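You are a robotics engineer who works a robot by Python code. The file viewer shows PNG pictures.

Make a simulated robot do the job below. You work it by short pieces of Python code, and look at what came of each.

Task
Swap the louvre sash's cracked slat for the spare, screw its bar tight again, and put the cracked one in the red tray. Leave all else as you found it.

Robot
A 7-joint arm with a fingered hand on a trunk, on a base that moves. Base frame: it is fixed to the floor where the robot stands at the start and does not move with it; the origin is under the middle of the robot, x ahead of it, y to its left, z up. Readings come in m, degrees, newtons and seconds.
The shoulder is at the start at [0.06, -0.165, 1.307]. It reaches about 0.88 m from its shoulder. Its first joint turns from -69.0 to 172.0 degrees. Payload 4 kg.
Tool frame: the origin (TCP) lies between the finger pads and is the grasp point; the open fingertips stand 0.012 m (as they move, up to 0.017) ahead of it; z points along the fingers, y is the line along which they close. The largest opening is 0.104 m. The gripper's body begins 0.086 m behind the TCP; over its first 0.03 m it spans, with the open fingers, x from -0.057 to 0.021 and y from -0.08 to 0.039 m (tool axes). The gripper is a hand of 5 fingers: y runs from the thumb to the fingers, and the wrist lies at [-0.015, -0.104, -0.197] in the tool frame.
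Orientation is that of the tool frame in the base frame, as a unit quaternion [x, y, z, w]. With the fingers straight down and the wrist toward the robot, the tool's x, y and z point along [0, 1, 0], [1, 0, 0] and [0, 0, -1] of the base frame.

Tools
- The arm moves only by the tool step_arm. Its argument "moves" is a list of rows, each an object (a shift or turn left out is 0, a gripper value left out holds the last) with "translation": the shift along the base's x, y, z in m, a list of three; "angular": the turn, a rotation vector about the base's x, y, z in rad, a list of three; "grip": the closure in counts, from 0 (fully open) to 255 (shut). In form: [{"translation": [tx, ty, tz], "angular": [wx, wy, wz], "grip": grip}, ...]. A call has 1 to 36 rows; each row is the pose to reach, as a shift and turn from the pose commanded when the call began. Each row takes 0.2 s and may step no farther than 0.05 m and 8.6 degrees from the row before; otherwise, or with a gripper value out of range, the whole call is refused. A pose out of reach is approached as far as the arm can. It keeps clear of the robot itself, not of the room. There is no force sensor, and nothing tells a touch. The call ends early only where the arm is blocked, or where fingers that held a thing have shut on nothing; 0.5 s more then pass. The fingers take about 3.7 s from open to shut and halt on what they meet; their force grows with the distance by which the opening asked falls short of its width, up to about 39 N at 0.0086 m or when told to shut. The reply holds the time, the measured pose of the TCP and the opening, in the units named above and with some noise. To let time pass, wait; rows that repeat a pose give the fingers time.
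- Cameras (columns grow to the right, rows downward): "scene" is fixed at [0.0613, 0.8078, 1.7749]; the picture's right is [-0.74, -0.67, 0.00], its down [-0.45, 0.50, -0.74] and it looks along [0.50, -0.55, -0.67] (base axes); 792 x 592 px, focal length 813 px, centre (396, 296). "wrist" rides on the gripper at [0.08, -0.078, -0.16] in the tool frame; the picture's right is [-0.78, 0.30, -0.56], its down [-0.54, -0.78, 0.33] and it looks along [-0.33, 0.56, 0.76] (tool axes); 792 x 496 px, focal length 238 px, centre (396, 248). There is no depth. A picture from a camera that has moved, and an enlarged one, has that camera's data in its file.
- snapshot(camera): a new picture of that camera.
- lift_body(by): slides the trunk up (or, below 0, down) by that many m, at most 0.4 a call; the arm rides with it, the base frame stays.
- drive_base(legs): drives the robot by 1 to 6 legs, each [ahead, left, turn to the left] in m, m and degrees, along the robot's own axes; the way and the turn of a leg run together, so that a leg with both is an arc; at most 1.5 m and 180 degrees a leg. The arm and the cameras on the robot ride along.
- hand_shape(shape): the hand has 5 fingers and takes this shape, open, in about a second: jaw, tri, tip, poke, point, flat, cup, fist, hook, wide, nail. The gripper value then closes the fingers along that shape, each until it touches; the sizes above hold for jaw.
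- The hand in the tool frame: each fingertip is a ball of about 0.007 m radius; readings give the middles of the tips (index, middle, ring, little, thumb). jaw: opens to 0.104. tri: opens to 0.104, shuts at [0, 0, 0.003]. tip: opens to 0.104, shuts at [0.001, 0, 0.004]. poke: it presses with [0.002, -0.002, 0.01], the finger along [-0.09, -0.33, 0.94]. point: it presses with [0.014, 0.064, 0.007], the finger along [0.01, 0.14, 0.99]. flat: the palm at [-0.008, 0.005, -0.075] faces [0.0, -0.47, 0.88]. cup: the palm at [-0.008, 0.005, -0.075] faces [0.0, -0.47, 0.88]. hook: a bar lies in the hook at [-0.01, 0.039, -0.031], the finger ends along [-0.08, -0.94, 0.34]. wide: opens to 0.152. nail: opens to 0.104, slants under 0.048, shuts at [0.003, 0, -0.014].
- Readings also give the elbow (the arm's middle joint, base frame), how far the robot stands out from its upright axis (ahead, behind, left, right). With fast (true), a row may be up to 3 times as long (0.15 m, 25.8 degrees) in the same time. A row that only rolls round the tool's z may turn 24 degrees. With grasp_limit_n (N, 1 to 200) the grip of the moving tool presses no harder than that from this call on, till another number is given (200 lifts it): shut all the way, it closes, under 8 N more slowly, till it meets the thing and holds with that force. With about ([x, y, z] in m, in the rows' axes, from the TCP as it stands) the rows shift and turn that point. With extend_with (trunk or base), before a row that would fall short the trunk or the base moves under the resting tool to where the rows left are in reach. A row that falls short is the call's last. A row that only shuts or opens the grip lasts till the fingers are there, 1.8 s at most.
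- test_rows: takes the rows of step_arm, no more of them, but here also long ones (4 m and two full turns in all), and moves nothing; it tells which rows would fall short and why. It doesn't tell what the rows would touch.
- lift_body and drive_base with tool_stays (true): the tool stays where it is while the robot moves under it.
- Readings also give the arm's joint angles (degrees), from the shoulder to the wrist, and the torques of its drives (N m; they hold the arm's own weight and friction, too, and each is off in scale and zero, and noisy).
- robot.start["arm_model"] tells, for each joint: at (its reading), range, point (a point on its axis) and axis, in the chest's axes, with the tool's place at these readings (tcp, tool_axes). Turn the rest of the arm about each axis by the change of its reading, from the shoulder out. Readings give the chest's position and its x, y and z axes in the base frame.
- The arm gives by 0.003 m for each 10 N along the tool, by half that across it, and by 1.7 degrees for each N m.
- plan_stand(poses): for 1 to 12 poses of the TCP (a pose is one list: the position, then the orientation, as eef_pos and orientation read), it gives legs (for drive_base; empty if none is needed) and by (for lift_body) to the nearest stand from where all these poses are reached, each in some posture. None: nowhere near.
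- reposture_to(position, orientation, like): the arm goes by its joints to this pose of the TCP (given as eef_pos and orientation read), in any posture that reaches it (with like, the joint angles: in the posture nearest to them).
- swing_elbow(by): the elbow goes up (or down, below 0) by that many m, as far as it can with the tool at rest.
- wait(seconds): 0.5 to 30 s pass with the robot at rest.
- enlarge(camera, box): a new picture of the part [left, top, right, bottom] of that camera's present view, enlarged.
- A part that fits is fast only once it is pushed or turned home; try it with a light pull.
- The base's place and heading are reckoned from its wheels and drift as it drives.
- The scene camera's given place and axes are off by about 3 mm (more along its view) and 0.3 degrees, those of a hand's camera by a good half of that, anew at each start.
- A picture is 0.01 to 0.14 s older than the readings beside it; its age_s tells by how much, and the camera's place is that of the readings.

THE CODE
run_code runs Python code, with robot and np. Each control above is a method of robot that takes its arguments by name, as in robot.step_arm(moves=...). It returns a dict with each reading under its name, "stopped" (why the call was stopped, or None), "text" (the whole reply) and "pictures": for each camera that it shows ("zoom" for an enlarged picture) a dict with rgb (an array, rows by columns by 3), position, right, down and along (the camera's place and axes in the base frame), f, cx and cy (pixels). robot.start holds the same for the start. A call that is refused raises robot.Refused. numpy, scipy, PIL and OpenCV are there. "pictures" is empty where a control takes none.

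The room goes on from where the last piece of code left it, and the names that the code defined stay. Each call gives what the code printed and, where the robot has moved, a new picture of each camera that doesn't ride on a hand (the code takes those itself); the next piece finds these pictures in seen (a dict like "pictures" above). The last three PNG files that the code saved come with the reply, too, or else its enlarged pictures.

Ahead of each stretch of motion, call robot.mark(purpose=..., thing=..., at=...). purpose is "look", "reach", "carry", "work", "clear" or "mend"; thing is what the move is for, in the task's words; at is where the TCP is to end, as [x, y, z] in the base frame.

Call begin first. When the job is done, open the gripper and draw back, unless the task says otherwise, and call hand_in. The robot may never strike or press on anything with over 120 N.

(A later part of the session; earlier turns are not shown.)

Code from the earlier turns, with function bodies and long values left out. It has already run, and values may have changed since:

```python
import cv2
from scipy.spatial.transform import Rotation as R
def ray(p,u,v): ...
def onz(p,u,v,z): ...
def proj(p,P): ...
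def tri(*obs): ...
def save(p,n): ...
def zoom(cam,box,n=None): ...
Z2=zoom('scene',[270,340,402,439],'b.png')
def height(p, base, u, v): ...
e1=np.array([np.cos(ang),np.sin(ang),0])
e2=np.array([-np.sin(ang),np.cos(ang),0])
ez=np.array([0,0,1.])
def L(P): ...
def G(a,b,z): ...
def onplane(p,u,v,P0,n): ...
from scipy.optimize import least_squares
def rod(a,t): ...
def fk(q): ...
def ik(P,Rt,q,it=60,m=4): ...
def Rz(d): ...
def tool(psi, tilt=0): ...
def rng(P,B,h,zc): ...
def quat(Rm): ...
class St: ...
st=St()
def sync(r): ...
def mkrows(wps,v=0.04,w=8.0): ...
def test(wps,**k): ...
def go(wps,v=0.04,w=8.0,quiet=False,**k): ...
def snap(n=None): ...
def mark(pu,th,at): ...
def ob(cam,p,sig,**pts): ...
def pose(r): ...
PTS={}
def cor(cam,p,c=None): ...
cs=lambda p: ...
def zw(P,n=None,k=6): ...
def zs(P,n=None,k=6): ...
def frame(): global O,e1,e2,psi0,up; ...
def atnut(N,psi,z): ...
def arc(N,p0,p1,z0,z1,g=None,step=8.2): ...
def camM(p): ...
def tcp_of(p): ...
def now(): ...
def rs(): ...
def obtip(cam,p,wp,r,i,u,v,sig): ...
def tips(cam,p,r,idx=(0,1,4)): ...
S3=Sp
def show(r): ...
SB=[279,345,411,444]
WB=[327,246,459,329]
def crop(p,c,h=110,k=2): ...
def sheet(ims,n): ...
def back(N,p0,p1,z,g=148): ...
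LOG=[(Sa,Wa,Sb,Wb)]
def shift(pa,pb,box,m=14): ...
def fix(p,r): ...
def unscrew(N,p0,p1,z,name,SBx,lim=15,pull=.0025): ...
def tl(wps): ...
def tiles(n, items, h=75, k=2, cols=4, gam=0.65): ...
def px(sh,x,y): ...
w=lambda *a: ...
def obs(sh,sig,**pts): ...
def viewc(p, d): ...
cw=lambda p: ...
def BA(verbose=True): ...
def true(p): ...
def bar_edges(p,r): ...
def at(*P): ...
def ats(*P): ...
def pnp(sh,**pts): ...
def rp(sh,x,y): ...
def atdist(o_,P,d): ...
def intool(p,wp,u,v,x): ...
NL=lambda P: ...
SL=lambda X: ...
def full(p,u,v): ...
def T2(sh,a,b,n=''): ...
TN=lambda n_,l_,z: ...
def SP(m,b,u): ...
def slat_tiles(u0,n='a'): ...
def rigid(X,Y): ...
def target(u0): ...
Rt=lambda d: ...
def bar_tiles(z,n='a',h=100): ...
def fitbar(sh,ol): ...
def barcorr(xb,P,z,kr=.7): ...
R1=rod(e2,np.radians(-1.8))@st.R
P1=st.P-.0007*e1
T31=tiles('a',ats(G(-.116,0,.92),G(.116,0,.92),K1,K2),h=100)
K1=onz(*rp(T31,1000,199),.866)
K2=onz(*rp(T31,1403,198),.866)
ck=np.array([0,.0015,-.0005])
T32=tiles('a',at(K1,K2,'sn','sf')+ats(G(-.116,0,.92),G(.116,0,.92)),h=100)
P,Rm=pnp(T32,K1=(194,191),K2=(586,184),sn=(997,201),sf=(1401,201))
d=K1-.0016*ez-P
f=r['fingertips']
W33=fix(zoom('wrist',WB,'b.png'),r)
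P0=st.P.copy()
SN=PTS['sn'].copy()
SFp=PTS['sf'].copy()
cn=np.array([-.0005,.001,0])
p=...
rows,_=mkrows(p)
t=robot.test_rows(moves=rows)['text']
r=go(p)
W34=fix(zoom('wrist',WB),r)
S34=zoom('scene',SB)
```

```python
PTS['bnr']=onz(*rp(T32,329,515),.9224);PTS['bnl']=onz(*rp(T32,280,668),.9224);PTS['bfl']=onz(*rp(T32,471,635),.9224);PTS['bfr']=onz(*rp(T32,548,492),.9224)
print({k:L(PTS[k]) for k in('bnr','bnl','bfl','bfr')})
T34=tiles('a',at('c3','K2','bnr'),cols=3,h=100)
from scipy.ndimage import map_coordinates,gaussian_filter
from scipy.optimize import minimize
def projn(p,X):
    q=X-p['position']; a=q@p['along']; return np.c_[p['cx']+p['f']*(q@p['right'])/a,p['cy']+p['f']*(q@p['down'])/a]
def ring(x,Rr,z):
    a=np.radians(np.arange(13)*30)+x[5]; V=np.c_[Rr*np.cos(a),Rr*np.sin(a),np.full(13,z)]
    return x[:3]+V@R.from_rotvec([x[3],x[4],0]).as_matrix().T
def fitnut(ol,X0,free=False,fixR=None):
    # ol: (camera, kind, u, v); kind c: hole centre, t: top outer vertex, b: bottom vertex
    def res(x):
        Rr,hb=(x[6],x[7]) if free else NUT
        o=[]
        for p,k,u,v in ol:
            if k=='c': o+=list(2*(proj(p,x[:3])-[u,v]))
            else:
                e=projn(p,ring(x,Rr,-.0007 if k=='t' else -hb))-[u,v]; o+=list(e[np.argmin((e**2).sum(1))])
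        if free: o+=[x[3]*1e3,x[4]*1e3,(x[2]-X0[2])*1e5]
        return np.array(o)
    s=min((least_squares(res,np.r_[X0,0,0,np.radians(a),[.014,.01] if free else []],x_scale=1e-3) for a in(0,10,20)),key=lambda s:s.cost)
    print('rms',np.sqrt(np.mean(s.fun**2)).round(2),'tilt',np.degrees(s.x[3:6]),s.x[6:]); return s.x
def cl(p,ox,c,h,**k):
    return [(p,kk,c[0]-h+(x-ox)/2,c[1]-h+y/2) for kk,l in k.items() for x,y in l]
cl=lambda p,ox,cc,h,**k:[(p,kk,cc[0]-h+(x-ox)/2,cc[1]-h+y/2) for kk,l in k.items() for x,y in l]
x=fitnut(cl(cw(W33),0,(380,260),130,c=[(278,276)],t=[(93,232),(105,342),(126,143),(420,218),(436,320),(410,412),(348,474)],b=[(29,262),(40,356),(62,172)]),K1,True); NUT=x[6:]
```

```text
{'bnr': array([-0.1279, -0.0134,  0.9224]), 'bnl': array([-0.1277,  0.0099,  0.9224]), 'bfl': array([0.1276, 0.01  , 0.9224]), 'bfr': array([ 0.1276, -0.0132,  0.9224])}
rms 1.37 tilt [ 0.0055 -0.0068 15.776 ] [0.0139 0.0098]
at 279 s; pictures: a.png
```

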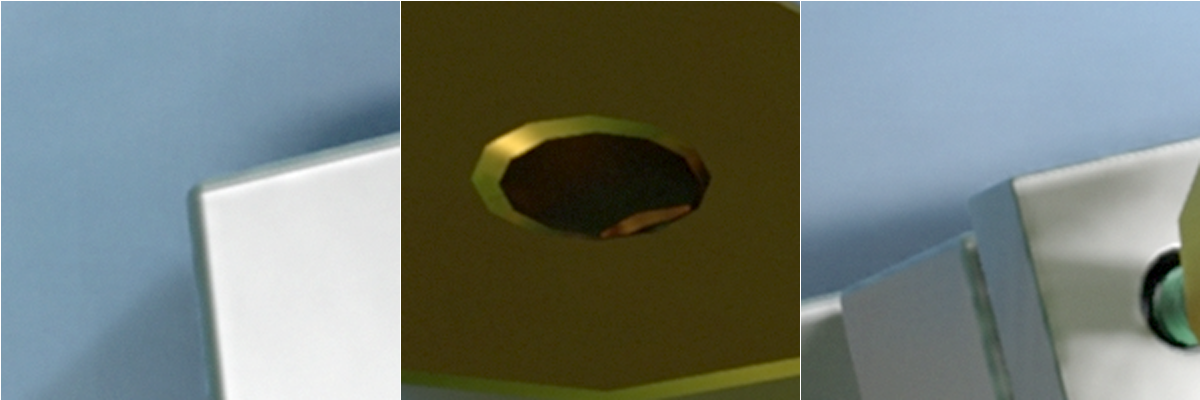

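```python
for k,q in dict(bnr=(329,515),bnl=(280,668),bfl=(471,635),bfr=(548,492)).items(): PTS[k]=onz(*rp(T32,*q),.923)
P,Rm=pnp(T34,c3=(192,187),K2=(591,177),bnr=(1012,177))
def nutrep(x):
    Rn=R.from_rotvec([x[3],x[4],0]).as_matrix(); bot=x[:3]-.0155*Rn[:,2]; print('top',L(x[:3]),'bottom',L(bot)); return Rn,bot
x=fitnut(cl(cw(W34),520,(380,260),130,c=[(798,275)],t=[(617,231),(628,340),(650,142),(889,140),(941,219),(956,322),(932,410),(870,468)],b=[(550,250),(558,347),(584,168)])+cl(cs(S34),1040,(396,270),130,c=[(1284,212)],b=[(1171,311),(1207,344)],t=[(1207,289),(1260,307)]),SN+.953*ez)
Rn,bot=nutrep(x)
```

```text
true [-0.1156 -0.0001  0.9524] cmd [-0.1159  0.0011  0.9535] rot vs cmd [-0.18  0.18  0.01] res [ 0.5 -1.2 -0.4  0.3 -0.2  1.2]
rms 2.17 tilt [-0.1371  0.1278  5.1597] []
top [-0.1145 -0.0002  0.9542] bottom [-0.1146 -0.0002  0.9387]
at 279 s; pictures: none, as the robot has not moved
```

```python
def overlay(p,pc,x,c,h=130,k=3):
    im=crop(p,c,h,k).copy()
    for Rr,z,col in [(NUT[0],-.0007,(255,0,0)),(NUT[0],-NUT[1],(0,0,255)),(.0039,0,(255,0,255))]:
        for q in projn(pc,ring(x,Rr,z)): cv2.circle(im,tuple(np.round((q-[c[0]-h,c[1]-h])*k).astype(int).tolist()),2,col,-1)
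    return im
sheet([overlay(W34,cw(W34),x,(380,260)),overlay(S34,cs(S34),x,(396,270))],'a.png')
x1=fitnut(cl(cw(W33),0,(380,260),130,c=[(278,276)],t=[(93,232),(105,342),(126,143),(420,218),(436,320),(410,412),(348,474)],b=[(29,262),(40,356),(62,172)]),K1); nutrep(x1)
x2=fitnut(cl(cw(W34),520,(380,260),130,c=[(798,275)],t=[(617,231),(628,340),(650,142),(889,140),(941,219),(956,322),(932,410),(870,468)],b=[(550,250),(558,347),(584,168)]),SN+.953*ez); nutrep(x2);
```

```text
rms 1.43 tilt [ 0.4358 -0.5    15.6025] []
top [-0.1016 -0.2017  0.8657] bottom [-0.1014 -0.2017  0.8502]
rms 2.19 tilt [0.0817 0.7234 5.4253] []
top [-0.1147  0.0015  0.9518] bottom [-0.1149  0.0016  0.9363]
at 279 s; pictures: a.png
```

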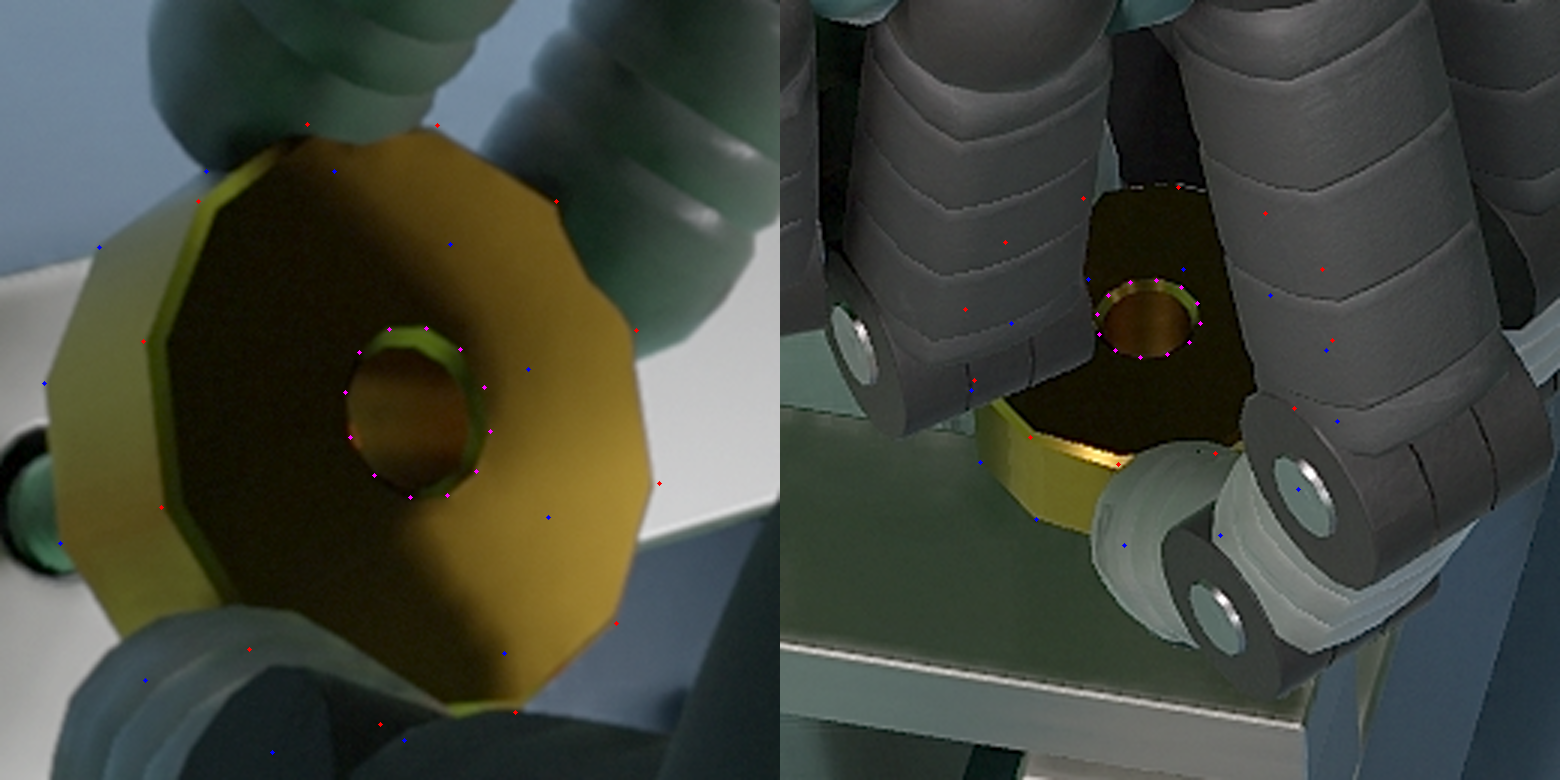

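```python
d=SN+.9358*ez-bot
r=go([(st.P+d,None)]); print(r['fingertips'])
W35=fix(zoom('wrist',WB),r);S35=zoom('scene',SB); sheet([crop(W35,(380,260),130),crop(S35,(396,270),130)],'b.png')
T35=tiles('a',at('c3','K2','bnr'),cols=3,h=100)
```

```text
t 279.7 stop None pos [0.5981 0.2979 0.9524] err mm [ 0.7 -1.1  1.8] (cam [ 0.2 -0.8  1.5] ) rot err [ 0.1 -0.1  0. ] w 0.0185
   q [58.1, 67.8, -73.1, 83.0, 114.3, -89.6, -113.5] tq [10.48, 6.34, 7.22, 0.73, 0.76, -0.38, -0.03] elbow [0.5298, 0.0336, 1.2338] chest z 1.3045
[[0.0096, 0.0136, 0.0038], [-0.0093, 0.0164, 0.0038], [-0.0251, -0.0055, -0.0655], [-0.0375, -0.0061, -0.0707], [0.0003, -0.0193, 0.0024]]
at 280 s; pictures: scene, b.png, a.png
```

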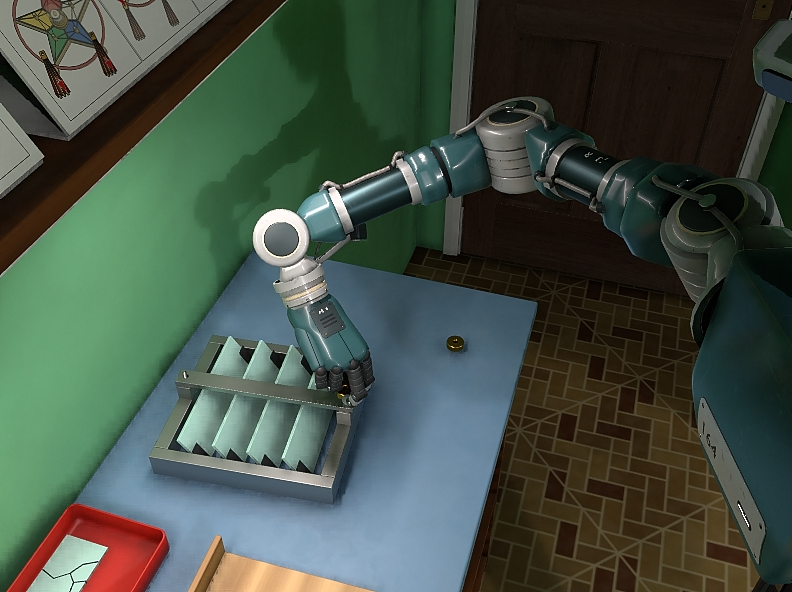

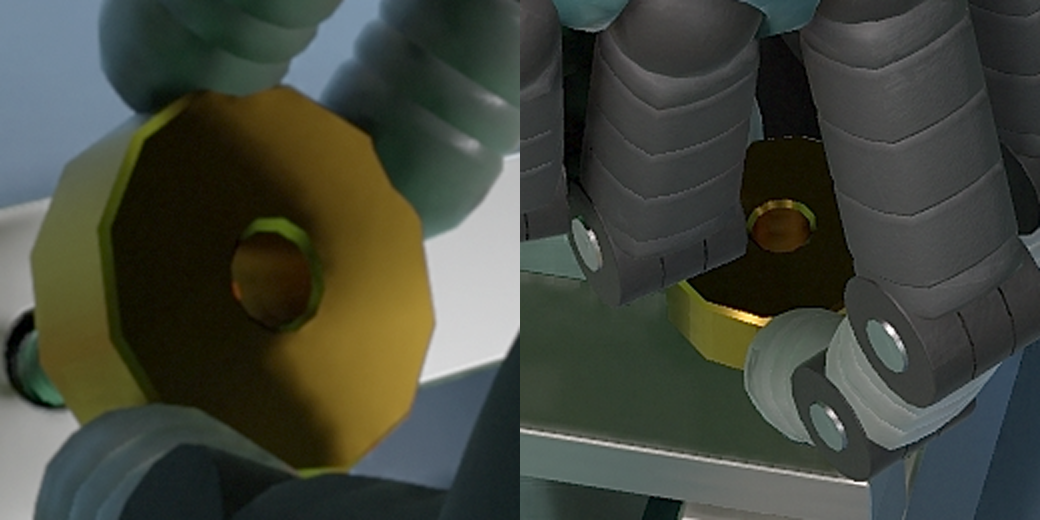

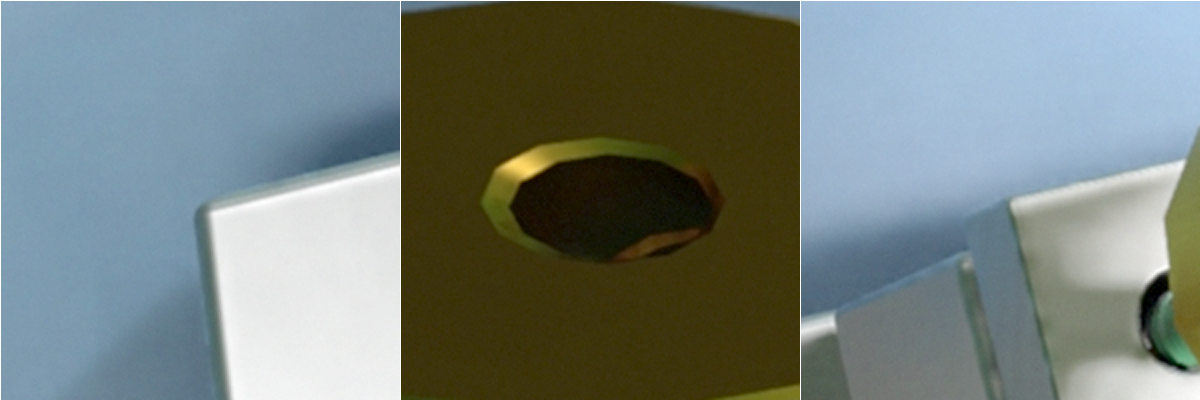

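```python
P,Rm=pnp(T35,c3=(199,205),K2=(603,201),bnr=(1008,197))
X,e=tri((cw(W35),250+278/2,130+275/2),(cs(S35),266+(782-520)/2,140+226/2)); print(L(X),e)
d=SN-X; d[2]=0
assert np.linalg.norm(d)<.0015
r=go([(st.P+d-.0005*ez,None),(st.P+d+(.9465-X[2])*ez,None,None,.0015)])
S36=zoom('scene',SB); s=shift(S35,S36,(380,236,416,270),m=30); X2=onplane(cs(S36),397+s[0],253+s[1],SN,e2); print(s,L(X2))
W36=fix(zoom('wrist',WB),r); sheet([crop(W36,(380,260),130),crop(S36,(396,270),130)],'b.png')
```

```text
true [-0.1175  0.0004  0.951 ] cmd [-0.1174  0.0012  0.9506] rot vs cmd [-0.22  0.05 -0.08] res [ 0.7 -1.1 -0.4  0.2 -0.3  1.2]
[-0.1165  0.0002  0.9528] [array([-0.1, -0.2]), array([-0.2, -0. ])]
t 281.0 stop None pos [0.5975 0.2972 0.9457] err mm [-0.4 -1.8  1.4] (cam [-0.3 -1.8  1.8] ) rot err [0. 0. 0.] w 0.0181
   q [57.5, 67.4, -73.2, 82.4, 114.1, -89.2, -114.1] tq [10.31, 6.44, 6.95, 0.64, 0.76, -0.26, -0.01] elbow [0.5289, 0.0353, 1.2288] chest z 1.3045
(-1.5, 19.5, 0.58) [-0.1158 -0.      0.9458]
at 281 s; pictures: scene, b.png
```

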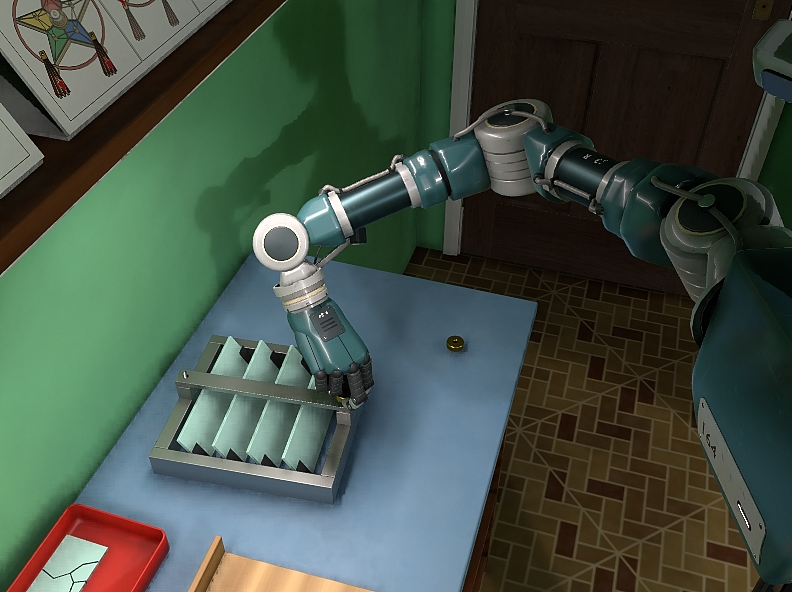

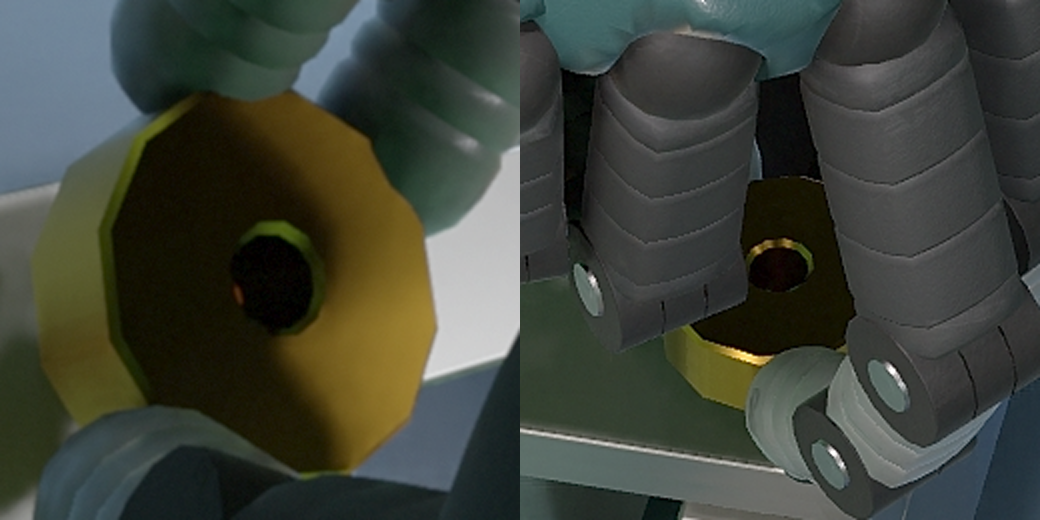

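```python
z0=st.P[2]-.0048
mark('work','screw on the near nut of the bar',SN+z0*ez)
r=go([(st.P-.0048*ez,None,None,.0016)])
Sa=zoom('scene',SB)
off=np.array([0,-.0012,0]); NN=st.P+tool(170)@off; print(NN)
r=go(arc(NN,170,-10,z0,z0-.0008)); print(r['fingertips'])
Sb=zoom('scene',SB);Wb=zoom('wrist',WB,'b.png')
print(shift(LOG[5][2],Sa,(376,263,414,301)),shift(LOG[6][0],Sb,(345,245,420,345)))
sheet([crop(x,(396,310)) for x in (Sa,Sb,LOG[6][0])],'a.png')
LS=[(Sa,Sb,Wb)]
```

```text
t 282.0 stop None pos [0.597  0.2971 0.9418] err mm [-0.9 -1.9  2.3] (cam [ 1.2 -1.5  2.8] ) rot err [0.1 0.1 0. ] w 0.0181
   q [57.1, 67.2, -73.2, 82.0, 114.0, -88.8, -114.5] tq [9.5, 6.49, 6.9, 0.55, 0.56, -0.11, -0.05] elbow [0.5314, 0.0378, 1.2281] chest z 1.3045
[0.5991 0.2988 0.9395]
t 286.8 stop None pos [0.6003 0.2983 0.9418] err mm [-0.  -0.3  3.1] (cam [ 0.3 -0.4  2.4] ) rot err [ 0.2 -0.  -0.5] w 0.0182
   q [47.3, 73.7, -75.2, 123.1, 30.3, -88.1, 113.7] tq [6.24, 10.06, 5.31, 0.67, -0.39, -1.43, -0.11] elbow [0.516, -0.0015, 1.2313] chest z 1.307
[[0.0092, 0.0139, 0.0036], [-0.0079, 0.0161, 0.0038], [-0.0246, -0.004, -0.0651], [-0.0375, -0.0061, -0.0707], [0.0003, -0.0193, 0.0024]]
(0.0, -1.5, 0.92) (-0.75, -0.25, 0.89)
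at 287 s; pictures: scene, b.png, a.png
```

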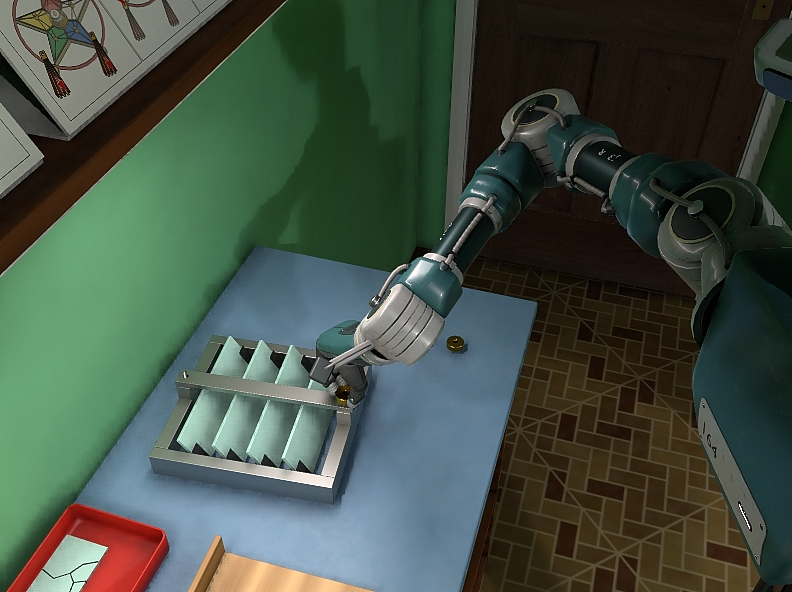

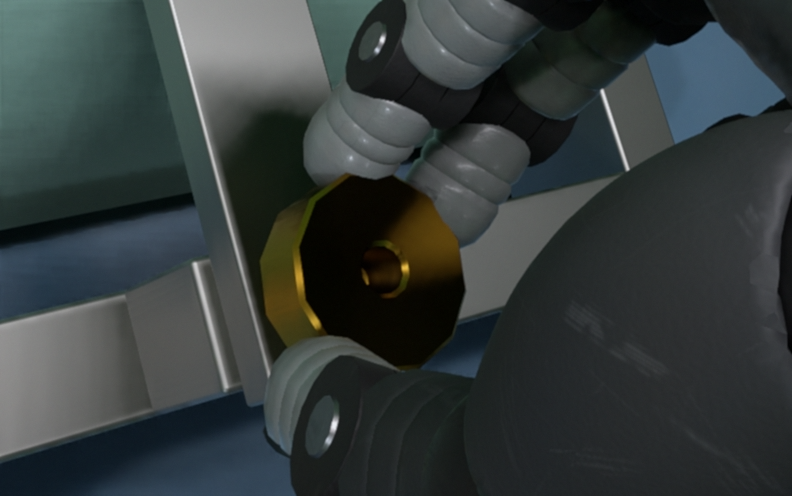

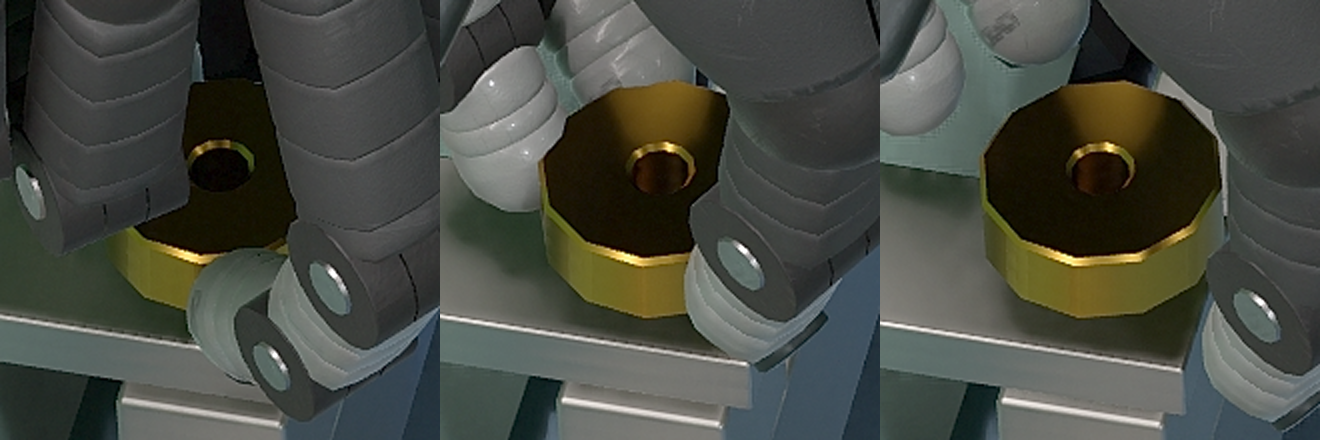

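```python
off=np.zeros(3); NN=np.array([0.5990,0.2987,0.938])
def back(N,p0,p1,z,g=148):
    n=int(np.ceil(abs(p1-p0)/15))
    wps=[atnut(N,p0,z)+(g,),(None,None,g)]+[(None,tool(p0+(p1-p0)*i/n),g,0.04,16) for i in range(1,n+1)]
    return go(wps,quiet=True)
def screw(N,pc,p0,p1,z,name,SBx,lim=15):
    mark('reach',name,[N[0],N[1],z])
    r=back(N,pc,p0,z,150)
    Sa=zoom('scene',SBx)
    dz=.001*(p0-p1)/360
    mark('work','screw on the '+name,[N[0],N[1],z-dz])
    r=go([(None,None,255)]+arc(N,p0,p1,z,z-dz),grasp_limit_n=lim)
    Sb=zoom('scene',SBx);Wb=fix(zoom('wrist',WB),r)
    return Sa,Sb,Wb
turned=175;pc=-10
for k in range(6):
    hgt=(1440-turned)/360*.001
    LS.append(screw(NN,pc,175,-15,.9362+hgt,'near nut of the bar',SB)); pc=-15; turned+=190
    d=int(hgt*2800); s=shift(LS[-2][1],LS[-1][1],(376,276-d,416,314-d)); print(turned,s)
    if not(.7<s[1]<2.5): break
sheet([crop(x,(396,310)) for x in (LS[0][1],LS[-1][1],LOG[0][0])],'a.png'); print(shift(LOG[0][0],LS[-1][1],(376,274,416,312)))
```

```text
t 296.7 stop None pos [0.5994 0.2995 0.9389] err mm [ 0.4  0.8 -0.3] (cam [ 0.4 -0.9 -0.1] ) rot err [0.3 0.  0. ] w 0.0177
   q [48.2, 72.2, -75.6, 122.5, 31.5, -91.5, 117.3] tq [7.28, 10.22, 5.87, 1.47, -0.42, -1.21, -0.14] elbow [0.5163, 0.003, 1.2269] chest z 1.3058
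365 (0.5, 1.5, 0.91)
t 307.7 stop None pos [0.5985 0.2978 0.9394] err mm [-0.5 -0.9  0.7] (cam [ 0.9 -0.1  0.3] ) rot err [ 0.1  0.1 -0.3] w 0.018
   q [48.2, 72.0, -75.7, 122.5, 31.5, -91.8, 117.6] tq [8.03, 8.4, 6.47, 1.36, -0.61, -0.73, -0.02] elbow [0.5211, 0.0045, 1.2266] chest z 1.3046
555 (0.0, 1.75, 0.94)
t 318.9 stop None pos [0.6006 0.2973 0.938 ] err mm [ 1.6 -1.4 -0.1] (cam [ 0.5 -2.2 -0. ] ) rot err [ 0.4  0.  -0.4] w 0.0192
   q [48.6, 72.3, -76.4, 122.4, 31.6, -91.3, 118.0] tq [6.87, 9.63, 5.86, 1.19, -0.59, -1.38, -0.07] elbow [0.5206, 0.0022, 1.2276] chest z 1.3057
745 (0.25, 1.75, 0.95)
t 330.1 stop None pos [0.6008 0.2978 0.9377] err mm [ 1.8 -0.9  0.1] (cam [ 1.3 -0.8  0.4] ) rot err [ 0.5 -0.2 -0.2] w 0.0187
   q [48.0, 72.3, -75.8, 122.5, 31.1, -91.2, 117.9] tq [7.12, 10.12, 5.88, 0.94, -0.48, -1.63, -0.09] elbow [0.5164, 0.0021, 1.2267] chest z 1.3057
935 (0.0, 1.25, 0.97)
t 341.4 stop None pos [0.5998 0.2977 0.9381] err mm [ 0.8 -1.   1. ] (cam [ 0.9 -0.7  1.3] ) rot err [ 0.  -0.3  0. ] w 0.0183
   q [50.5, 72.4, -78.6, 122.5, 31.6, -91.1, 118.2] tq [6.85, 8.59, 5.36, 1.01, -0.24, -1.28, -0.11] elbow [0.5179, 0.0053, 1.229] chest z 1.304
1125 (0.0, 1.5, 0.95)
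t 352.6 stop None pos [0.5988 0.2977 0.9368] err mm [-0.2 -1.   0.3] (cam [ 0.3 -1.1  2.4] ) rot err [ 0.   0.  -0.3] w 0.0208
   q [48.3, 71.8, -76.2, 122.1, 31.5, -91.6, 117.6] tq [7.34, 8.86, 6.07, 1.68, -0.69, -1.0, -0.04] elbow [0.5143, 0.0048, 1.2278] chest z 1.3066
1315 (0.0, 1.5, 0.96)
(0.5, 0.0, 0.88)
at 353 s; pictures: scene, a.png
```

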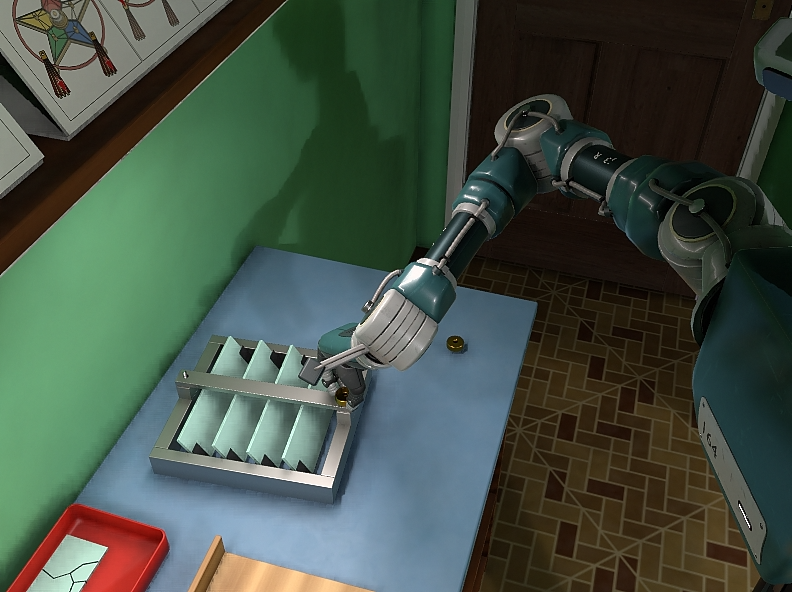

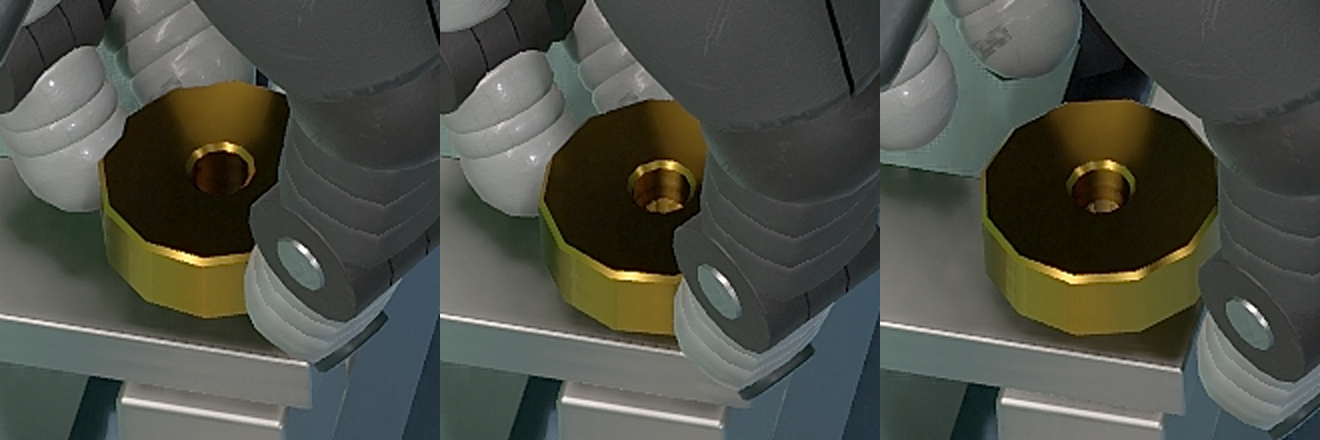

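```python
def nutangle(p,pc,X,m=2):
    im=gaussian_filter(np.sqrt(p['rgb'].astype(float)),(1,1,0)); gy,gx=np.gradient(im,axis=(0,1))
    best=[]
    sh=np.array([(a,b) for a in np.arange(-m,m+.1,1) for b in np.arange(-m,m+.1,1)])
    for a in np.arange(0,30,1.):
        x=np.r_[X,0,0,np.radians(a)]; Q=[];N=[]
        c=proj(pc,X); dn=proj(pc,X-.01*ez)-c
        for Rr,z,near in [(.0136,-.0003,False),(.0139,-.0098,True)]:
            V=projn(pc,ring(x,Rr,z))
            for i in range(12):
                e=V[i+1]-V[i]; n=np.array([e[1],-e[0]])/np.linalg.norm(e); n*=np.sign(n@((V[i]+V[i+1])/2-V[:12].mean(0)))
                if (n@dn>0)!=near: continue
                for t in np.linspace(.06,.94,10): Q.append(V[i]+e*t);N.append(n)
        Q=np.array(Q)[None]+sh[:,None]-.5;N=np.array(N)
        g=np.sqrt(sum((map_coordinates(gx[...,k],[Q[...,1],Q[...,0]],order=1)*N[:,0]+map_coordinates(gy[...,k],[Q[...,1],Q[...,0]],order=1)*N[:,1])**2 for k in range(3)))
        s=np.minimum(g,1.5).mean(1); best.append((s.max(),a,tuple(sh[s.argmax()].tolist())))
    b=max(best); return float(b[1]),round(float(b[0]/min(best)[0]),2),b[2]
Xn=PTS['nn']
print('orig',nutangle(Z2,cs(Z2),Xn),'60',nutangle(S3,cs(S3),Xn),'180',nutangle(LOG[0][0],cs(LOG[0][0]),Xn+.0005*ez))
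print([nutangle(l[1],cs(l[1]),Xn+(.0035-.0005*i)*ez) for i,l in enumerate(LS)])
LS.append(screw(NN,-15,175,70,.9367,'near nut of the bar',SB,lim=28))
print(nutangle(LS[-1][0],cs(LS[-1][0]),Xn),nutangle(LS[-1][1],cs(LS[-1][1]),Xn))
sheet([crop(x,(396,310)) for x in (LS[-1][0],LS[-1][1],S3)],'a.png');save(LS[-1][2],'b.png')
```

```text
orig (3.0, 1.15, (-1.0, 0.0)) 60 (1.0, 1.13, (-1.0, 0.0)) 180 (2.0, 1.2, (-1.0, 0.0))
[(2.0, 1.18, (0.0, 1.0)), (0.0, 1.18, (0.0, 1.0)), (22.0, 1.19, (-2.0, 0.0)), (2.0, 1.09, (-1.0, 0.0)), (29.0, 1.21, (0.0, 1.0)), (28.0, 1.23, (-1.0, 0.0)), (22.0, 1.19, (-1.0, 0.0))]
t 361.6 stop None pos [0.5974 0.2981 0.938 ] err mm [-1.6 -0.6  1.6] (cam [-1.3 -0.3  0. ] ) rot err [ 0.1  0.5 -0.3] w 0.0163
   q [46.0, 89.8, -77.8, 114.2, 69.3, -24.5, 9.5] tq [6.52, 11.77, 8.65, -0.04, -0.53, 0.92, -0.01] elbow [0.4783, -0.0659, 1.2931] chest z 1.3045
(20.0, 1.13, (-1.0, -1.0)) (2.0, 1.11, (0.0, -1.0))
at 362 s; pictures: scene, a.png, b.png
```

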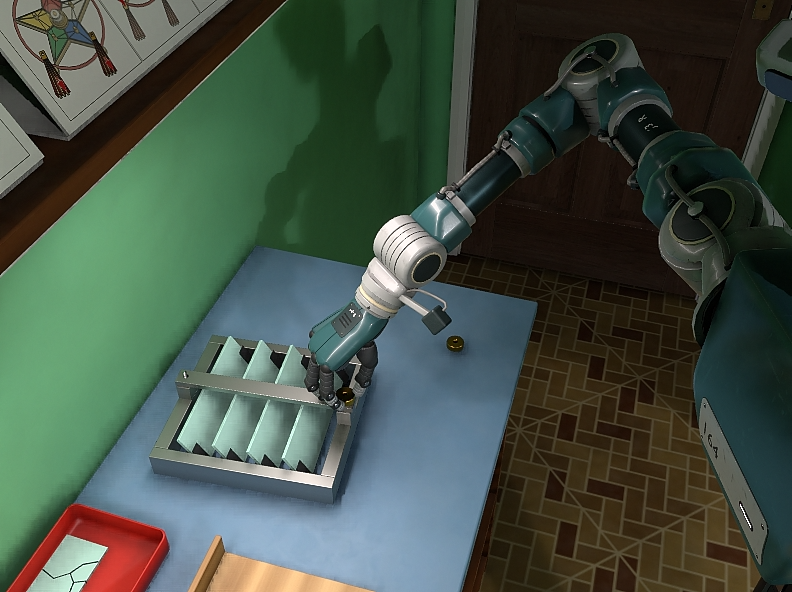

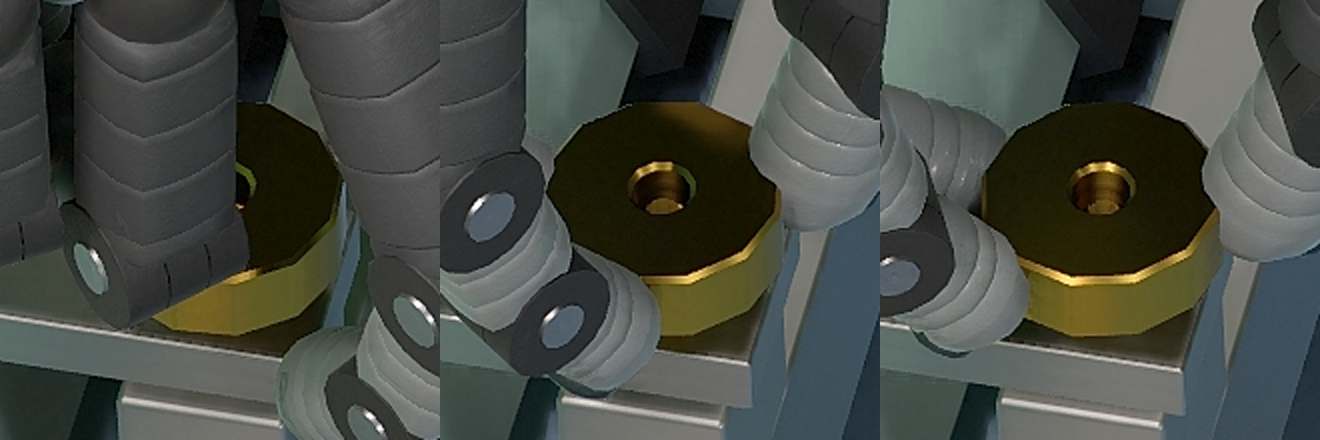

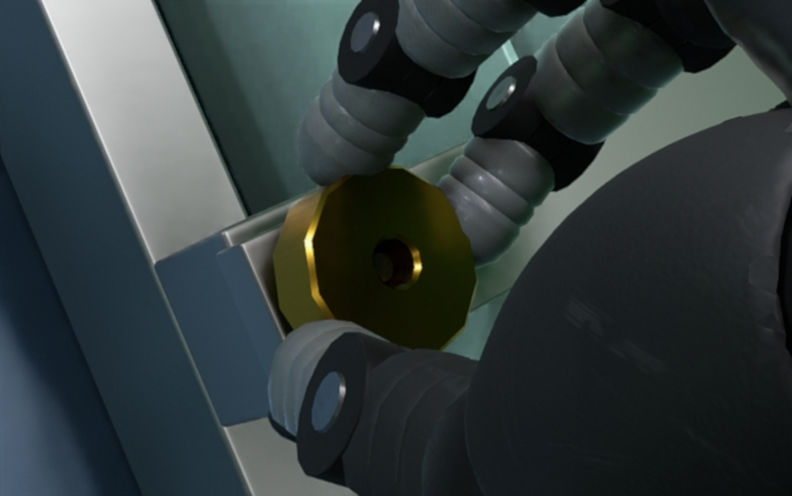

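```python
def tighten(N,psi,pend,z,SBx,Xn,a0,lim=24,stp=20):
    stuck=0;ims=[]
    while psi-stp>=pend-1e-6:
        r=go(arc(N,psi,psi-stp,z,z,step=7),grasp_limit_n=lim,quiet=True); psi-=stp
        S=zoom('scene',SBx);Wz=zoom('wrist',WB); a=nutangle(S,cs(S),Xn); da=(a0-a[0]+4)%30-4; a0=a[0]; ims.append(crop(Wz,(390,255),170,1))
        f=r['fingertips'];print(psi,a,'nut turned',da,f[0],f[1],f[4],r['joint torques'][4:])
        if da<stp*.3: stuck+=1
        else: stuck=0
        if stuck>=2: break
    sheet(ims,'b.png'); save(S,'a.png'); return psi,a0,stuck,S
psi,a0,stuck,S=tighten(NN,70,-30,.9362,SB,Xn,2.0)
```

```text
50 (16.0, 1.17, (1.0, -1.0)) nut turned 16.0 [0.0082, 0.0149, 0.0023] [-0.0086, 0.017, 0.0039] [-0.0037, -0.0182, 0.0037] [-1.01, -0.35, -0.1]
30 (24.0, 1.16, (0.0, 0.0)) nut turned 22.0 [0.0087, 0.0156, 0.0035] [-0.0086, 0.017, 0.0039] [-0.0022, -0.018, 0.0024] [-0.93, -0.86, -0.13]
10 (3.0, 1.19, (-1.0, 0.0)) nut turned 21.0 [0.0087, 0.0156, 0.0035] [-0.0086, 0.017, 0.0039] [-0.0018, -0.018, 0.0033] [-0.78, -0.94, -0.01]
-10 (16.0, 1.19, (0.0, 0.0)) nut turned 17.0 [0.0087, 0.0156, 0.0035] [-0.0083, 0.0158, 0.0036] [-0.0018, -0.018, 0.0033] [-0.29, -1.17, -0.03]
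-30 (1.0, 1.3, (1.0, 2.0)) nut turned 15.0 [0.0078, 0.0132, 0.0025] [-0.0074, 0.0168, 0.0049] [-0.0018, -0.018, 0.0033] [0.35, -1.97, -0.07]
at 367 s; pictures: scene, b.png, a.png
```

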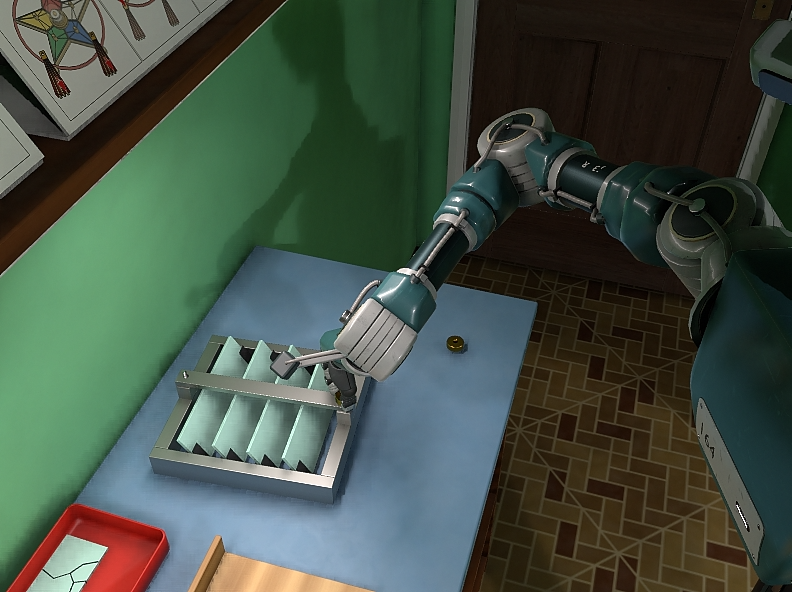

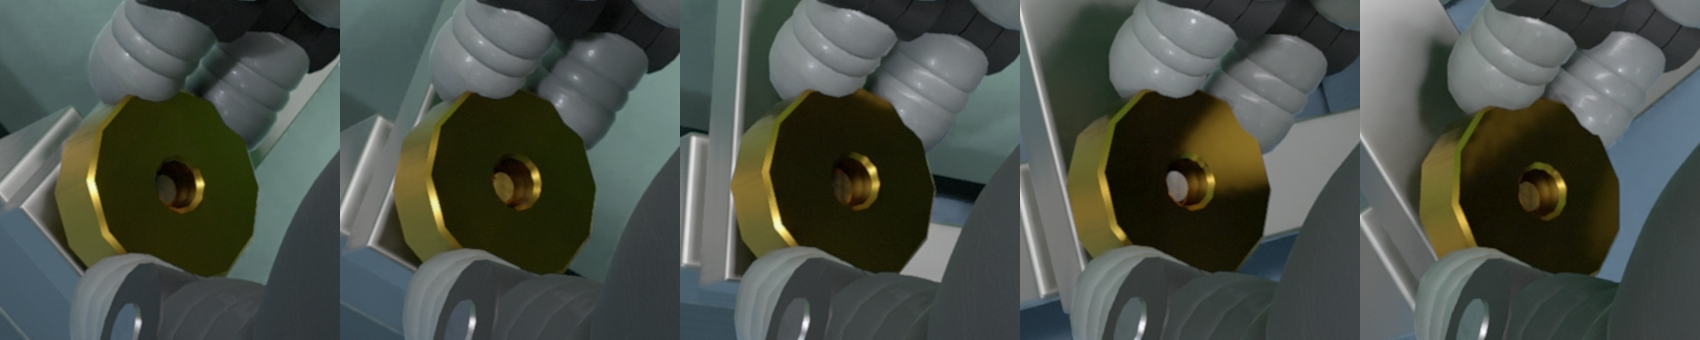

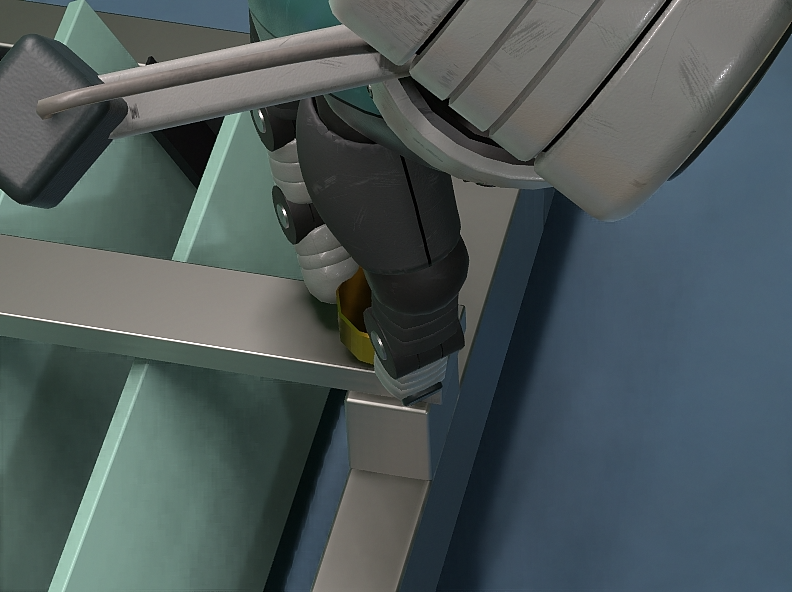

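```python
mark('reach','near nut of the bar',[NN[0],NN[1],.9355])
r=back(NN,-30,95,.9355,150)
S=zoom('scene',SB); a=nutangle(S,cs(S),Xn); print(a)
Z2c=zoom('scene',[270,340,402,439]); print(shift(Z2,Z2c,(430,305,472,343)))
mark('work','tighten the near nut of the bar',[NN[0],NN[1],.9355])
r=go([(None,None,255)],grasp_limit_n=24)
S=zoom('scene',SB); a=nutangle(S,cs(S),Xn); print(a)
psi,a0,stuck,S=tighten(NN,95,5,.9355,SB,Xn,a[0],stp=15)
```

```text
(5.0, 1.15, (0.0, 0.0))
(-14.0, 3.0, 0.21)
t 372.4 stop None pos [0.5995 0.2976 0.9365] err mm [ 0.5 -1.1  1. ] (cam [ 1.4 -2.8  1.8] ) rot err [-0.2 -0.  -0.3] w 0.018
   q [47.5, 86.8, -76.0, 104.8, 110.0, -33.7, -49.1] tq [5.38, 10.51, 6.35, 0.9, 0.32, -0.22, 0.05] elbow [0.4882, -0.0567, 1.2809] chest z 1.3055
(5.0, 1.27, (0.0, 0.0))
80 (3.0, 1.21, (0.0, 0.0)) nut turned 2.0 [0.01, 0.0149, 0.0039] [-0.0095, 0.0161, 0.0033] [-0.0022, -0.0171, 0.002] [-0.03, 0.23, 0.02]
65 (2.0, 1.16, (0.0, 0.0)) nut turned 1.0 [0.0087, 0.0156, 0.0035] [-0.0085, 0.0163, 0.004] [-0.0022, -0.0171, 0.002] [-0.32, 0.22, 0.0]
at 374 s; pictures: scene, b.png, a.png
```

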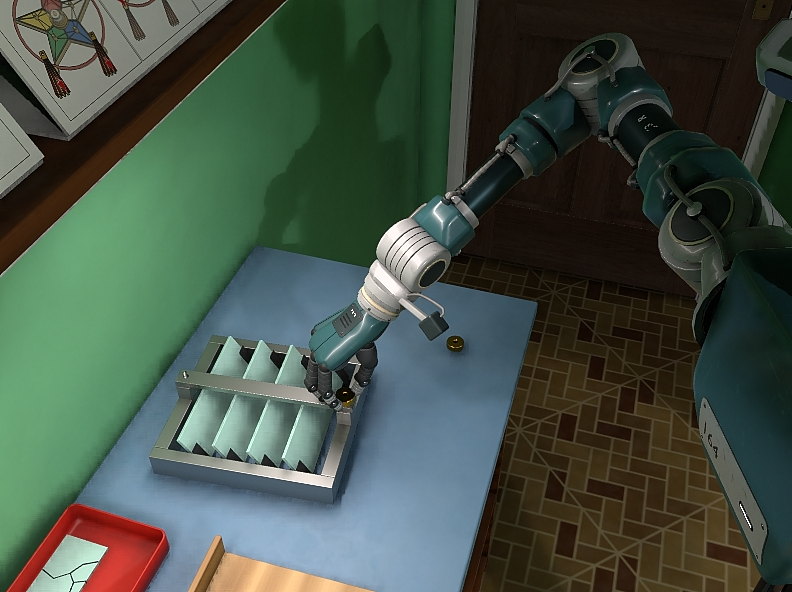

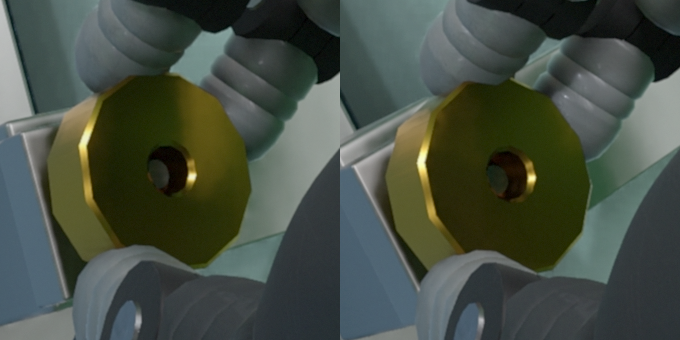

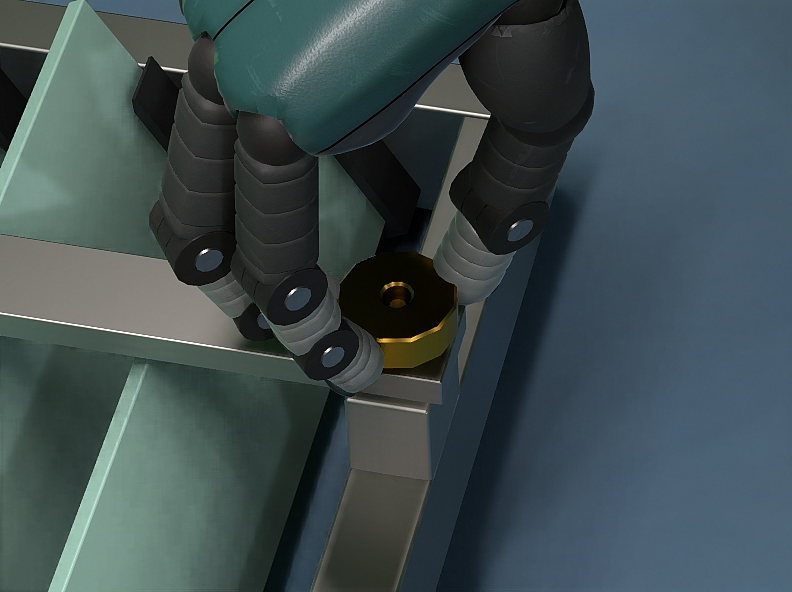

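```python
mark('clear','near nut of the bar',st.P+.025*ez)
r=go([(None,None,148),(st.P+.026*ez,None,None,.013)])
p=[(G(-.16,-.08,.96),tool(68)),(K2+ck+.055*ez+.01*e2,tool(72)),(K2+ck+.018*ez,None,None,.018)]
rows,_=mkrows(p+[(K2,None)]); t=robot.test_rows(moves=rows)['text']; print(t)
assert t.startswith('every')
mark('reach','far nut of the bar',K2)
r=go(p); print(r['fingertips'])
Z2c=zoom('scene',[270,340,402,439]); print(shift(Z2,Z2c,(430,305,472,343)),nutangle(Z2c,cs(Z2c),Xn)); sheet([crop(x,(450,360)) for x in (Z2,Z2c)],'b.png')
T37=tiles('a',at(K2,'c3','c0','nn'),h=100)
```

```text
t 376.6 stop None pos [0.5979 0.2969 0.9638] err mm [-1.1 -1.8  2.3] (cam [ 0.6 -1.4  1.8] ) rot err [0. 0. 0.] w 0.0437
   q [46.5, 92.0, -75.1, 117.9, 63.9, -28.5, 19.8] tq [5.03, 9.21, 7.43, 0.63, -0.04, 0.63, 0.0] elbow [0.4752, -0.074, 1.3044] chest z 1.3058
every row is in reach
fingertips at the last pose, as now bent (base frame): [[0.594, 0.089, 0.863], [0.611, 0.084, 0.863], [0.615, 0.045, 0.922], [0.625, 0.04, 0.929], [0.584, 0.03, 0.864]]
t 379.0 stop None pos [0.5934 0.0592 0.8852] err mm [-0.1 -2.9  1.7] (cam [ 0.6 -3.6  3.3] ) rot err [ 0.3 -0.1 -0.4] w 0.0437
   q [83.1, 113.2, -127.8, 99.2, 141.5, -26.3, -85.9] tq [-2.44, 1.34, 6.16, 0.33, 0.35, 0.04, 0.03] elbow [0.3684, -0.1532, 1.3077] chest z 1.3049
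[[0.0088, 0.0299, 0.0041], [-0.0089, 0.0282, 0.0035], [-0.0255, -0.0071, -0.055], [-0.0354, -0.0079, -0.0619], [0.0007, -0.0297, 0.003]]
(0.25, -0.25, 0.99) (3.0, 1.12, (-1.0, 0.0))
at 379 s; pictures: scene, b.png, a.png
```

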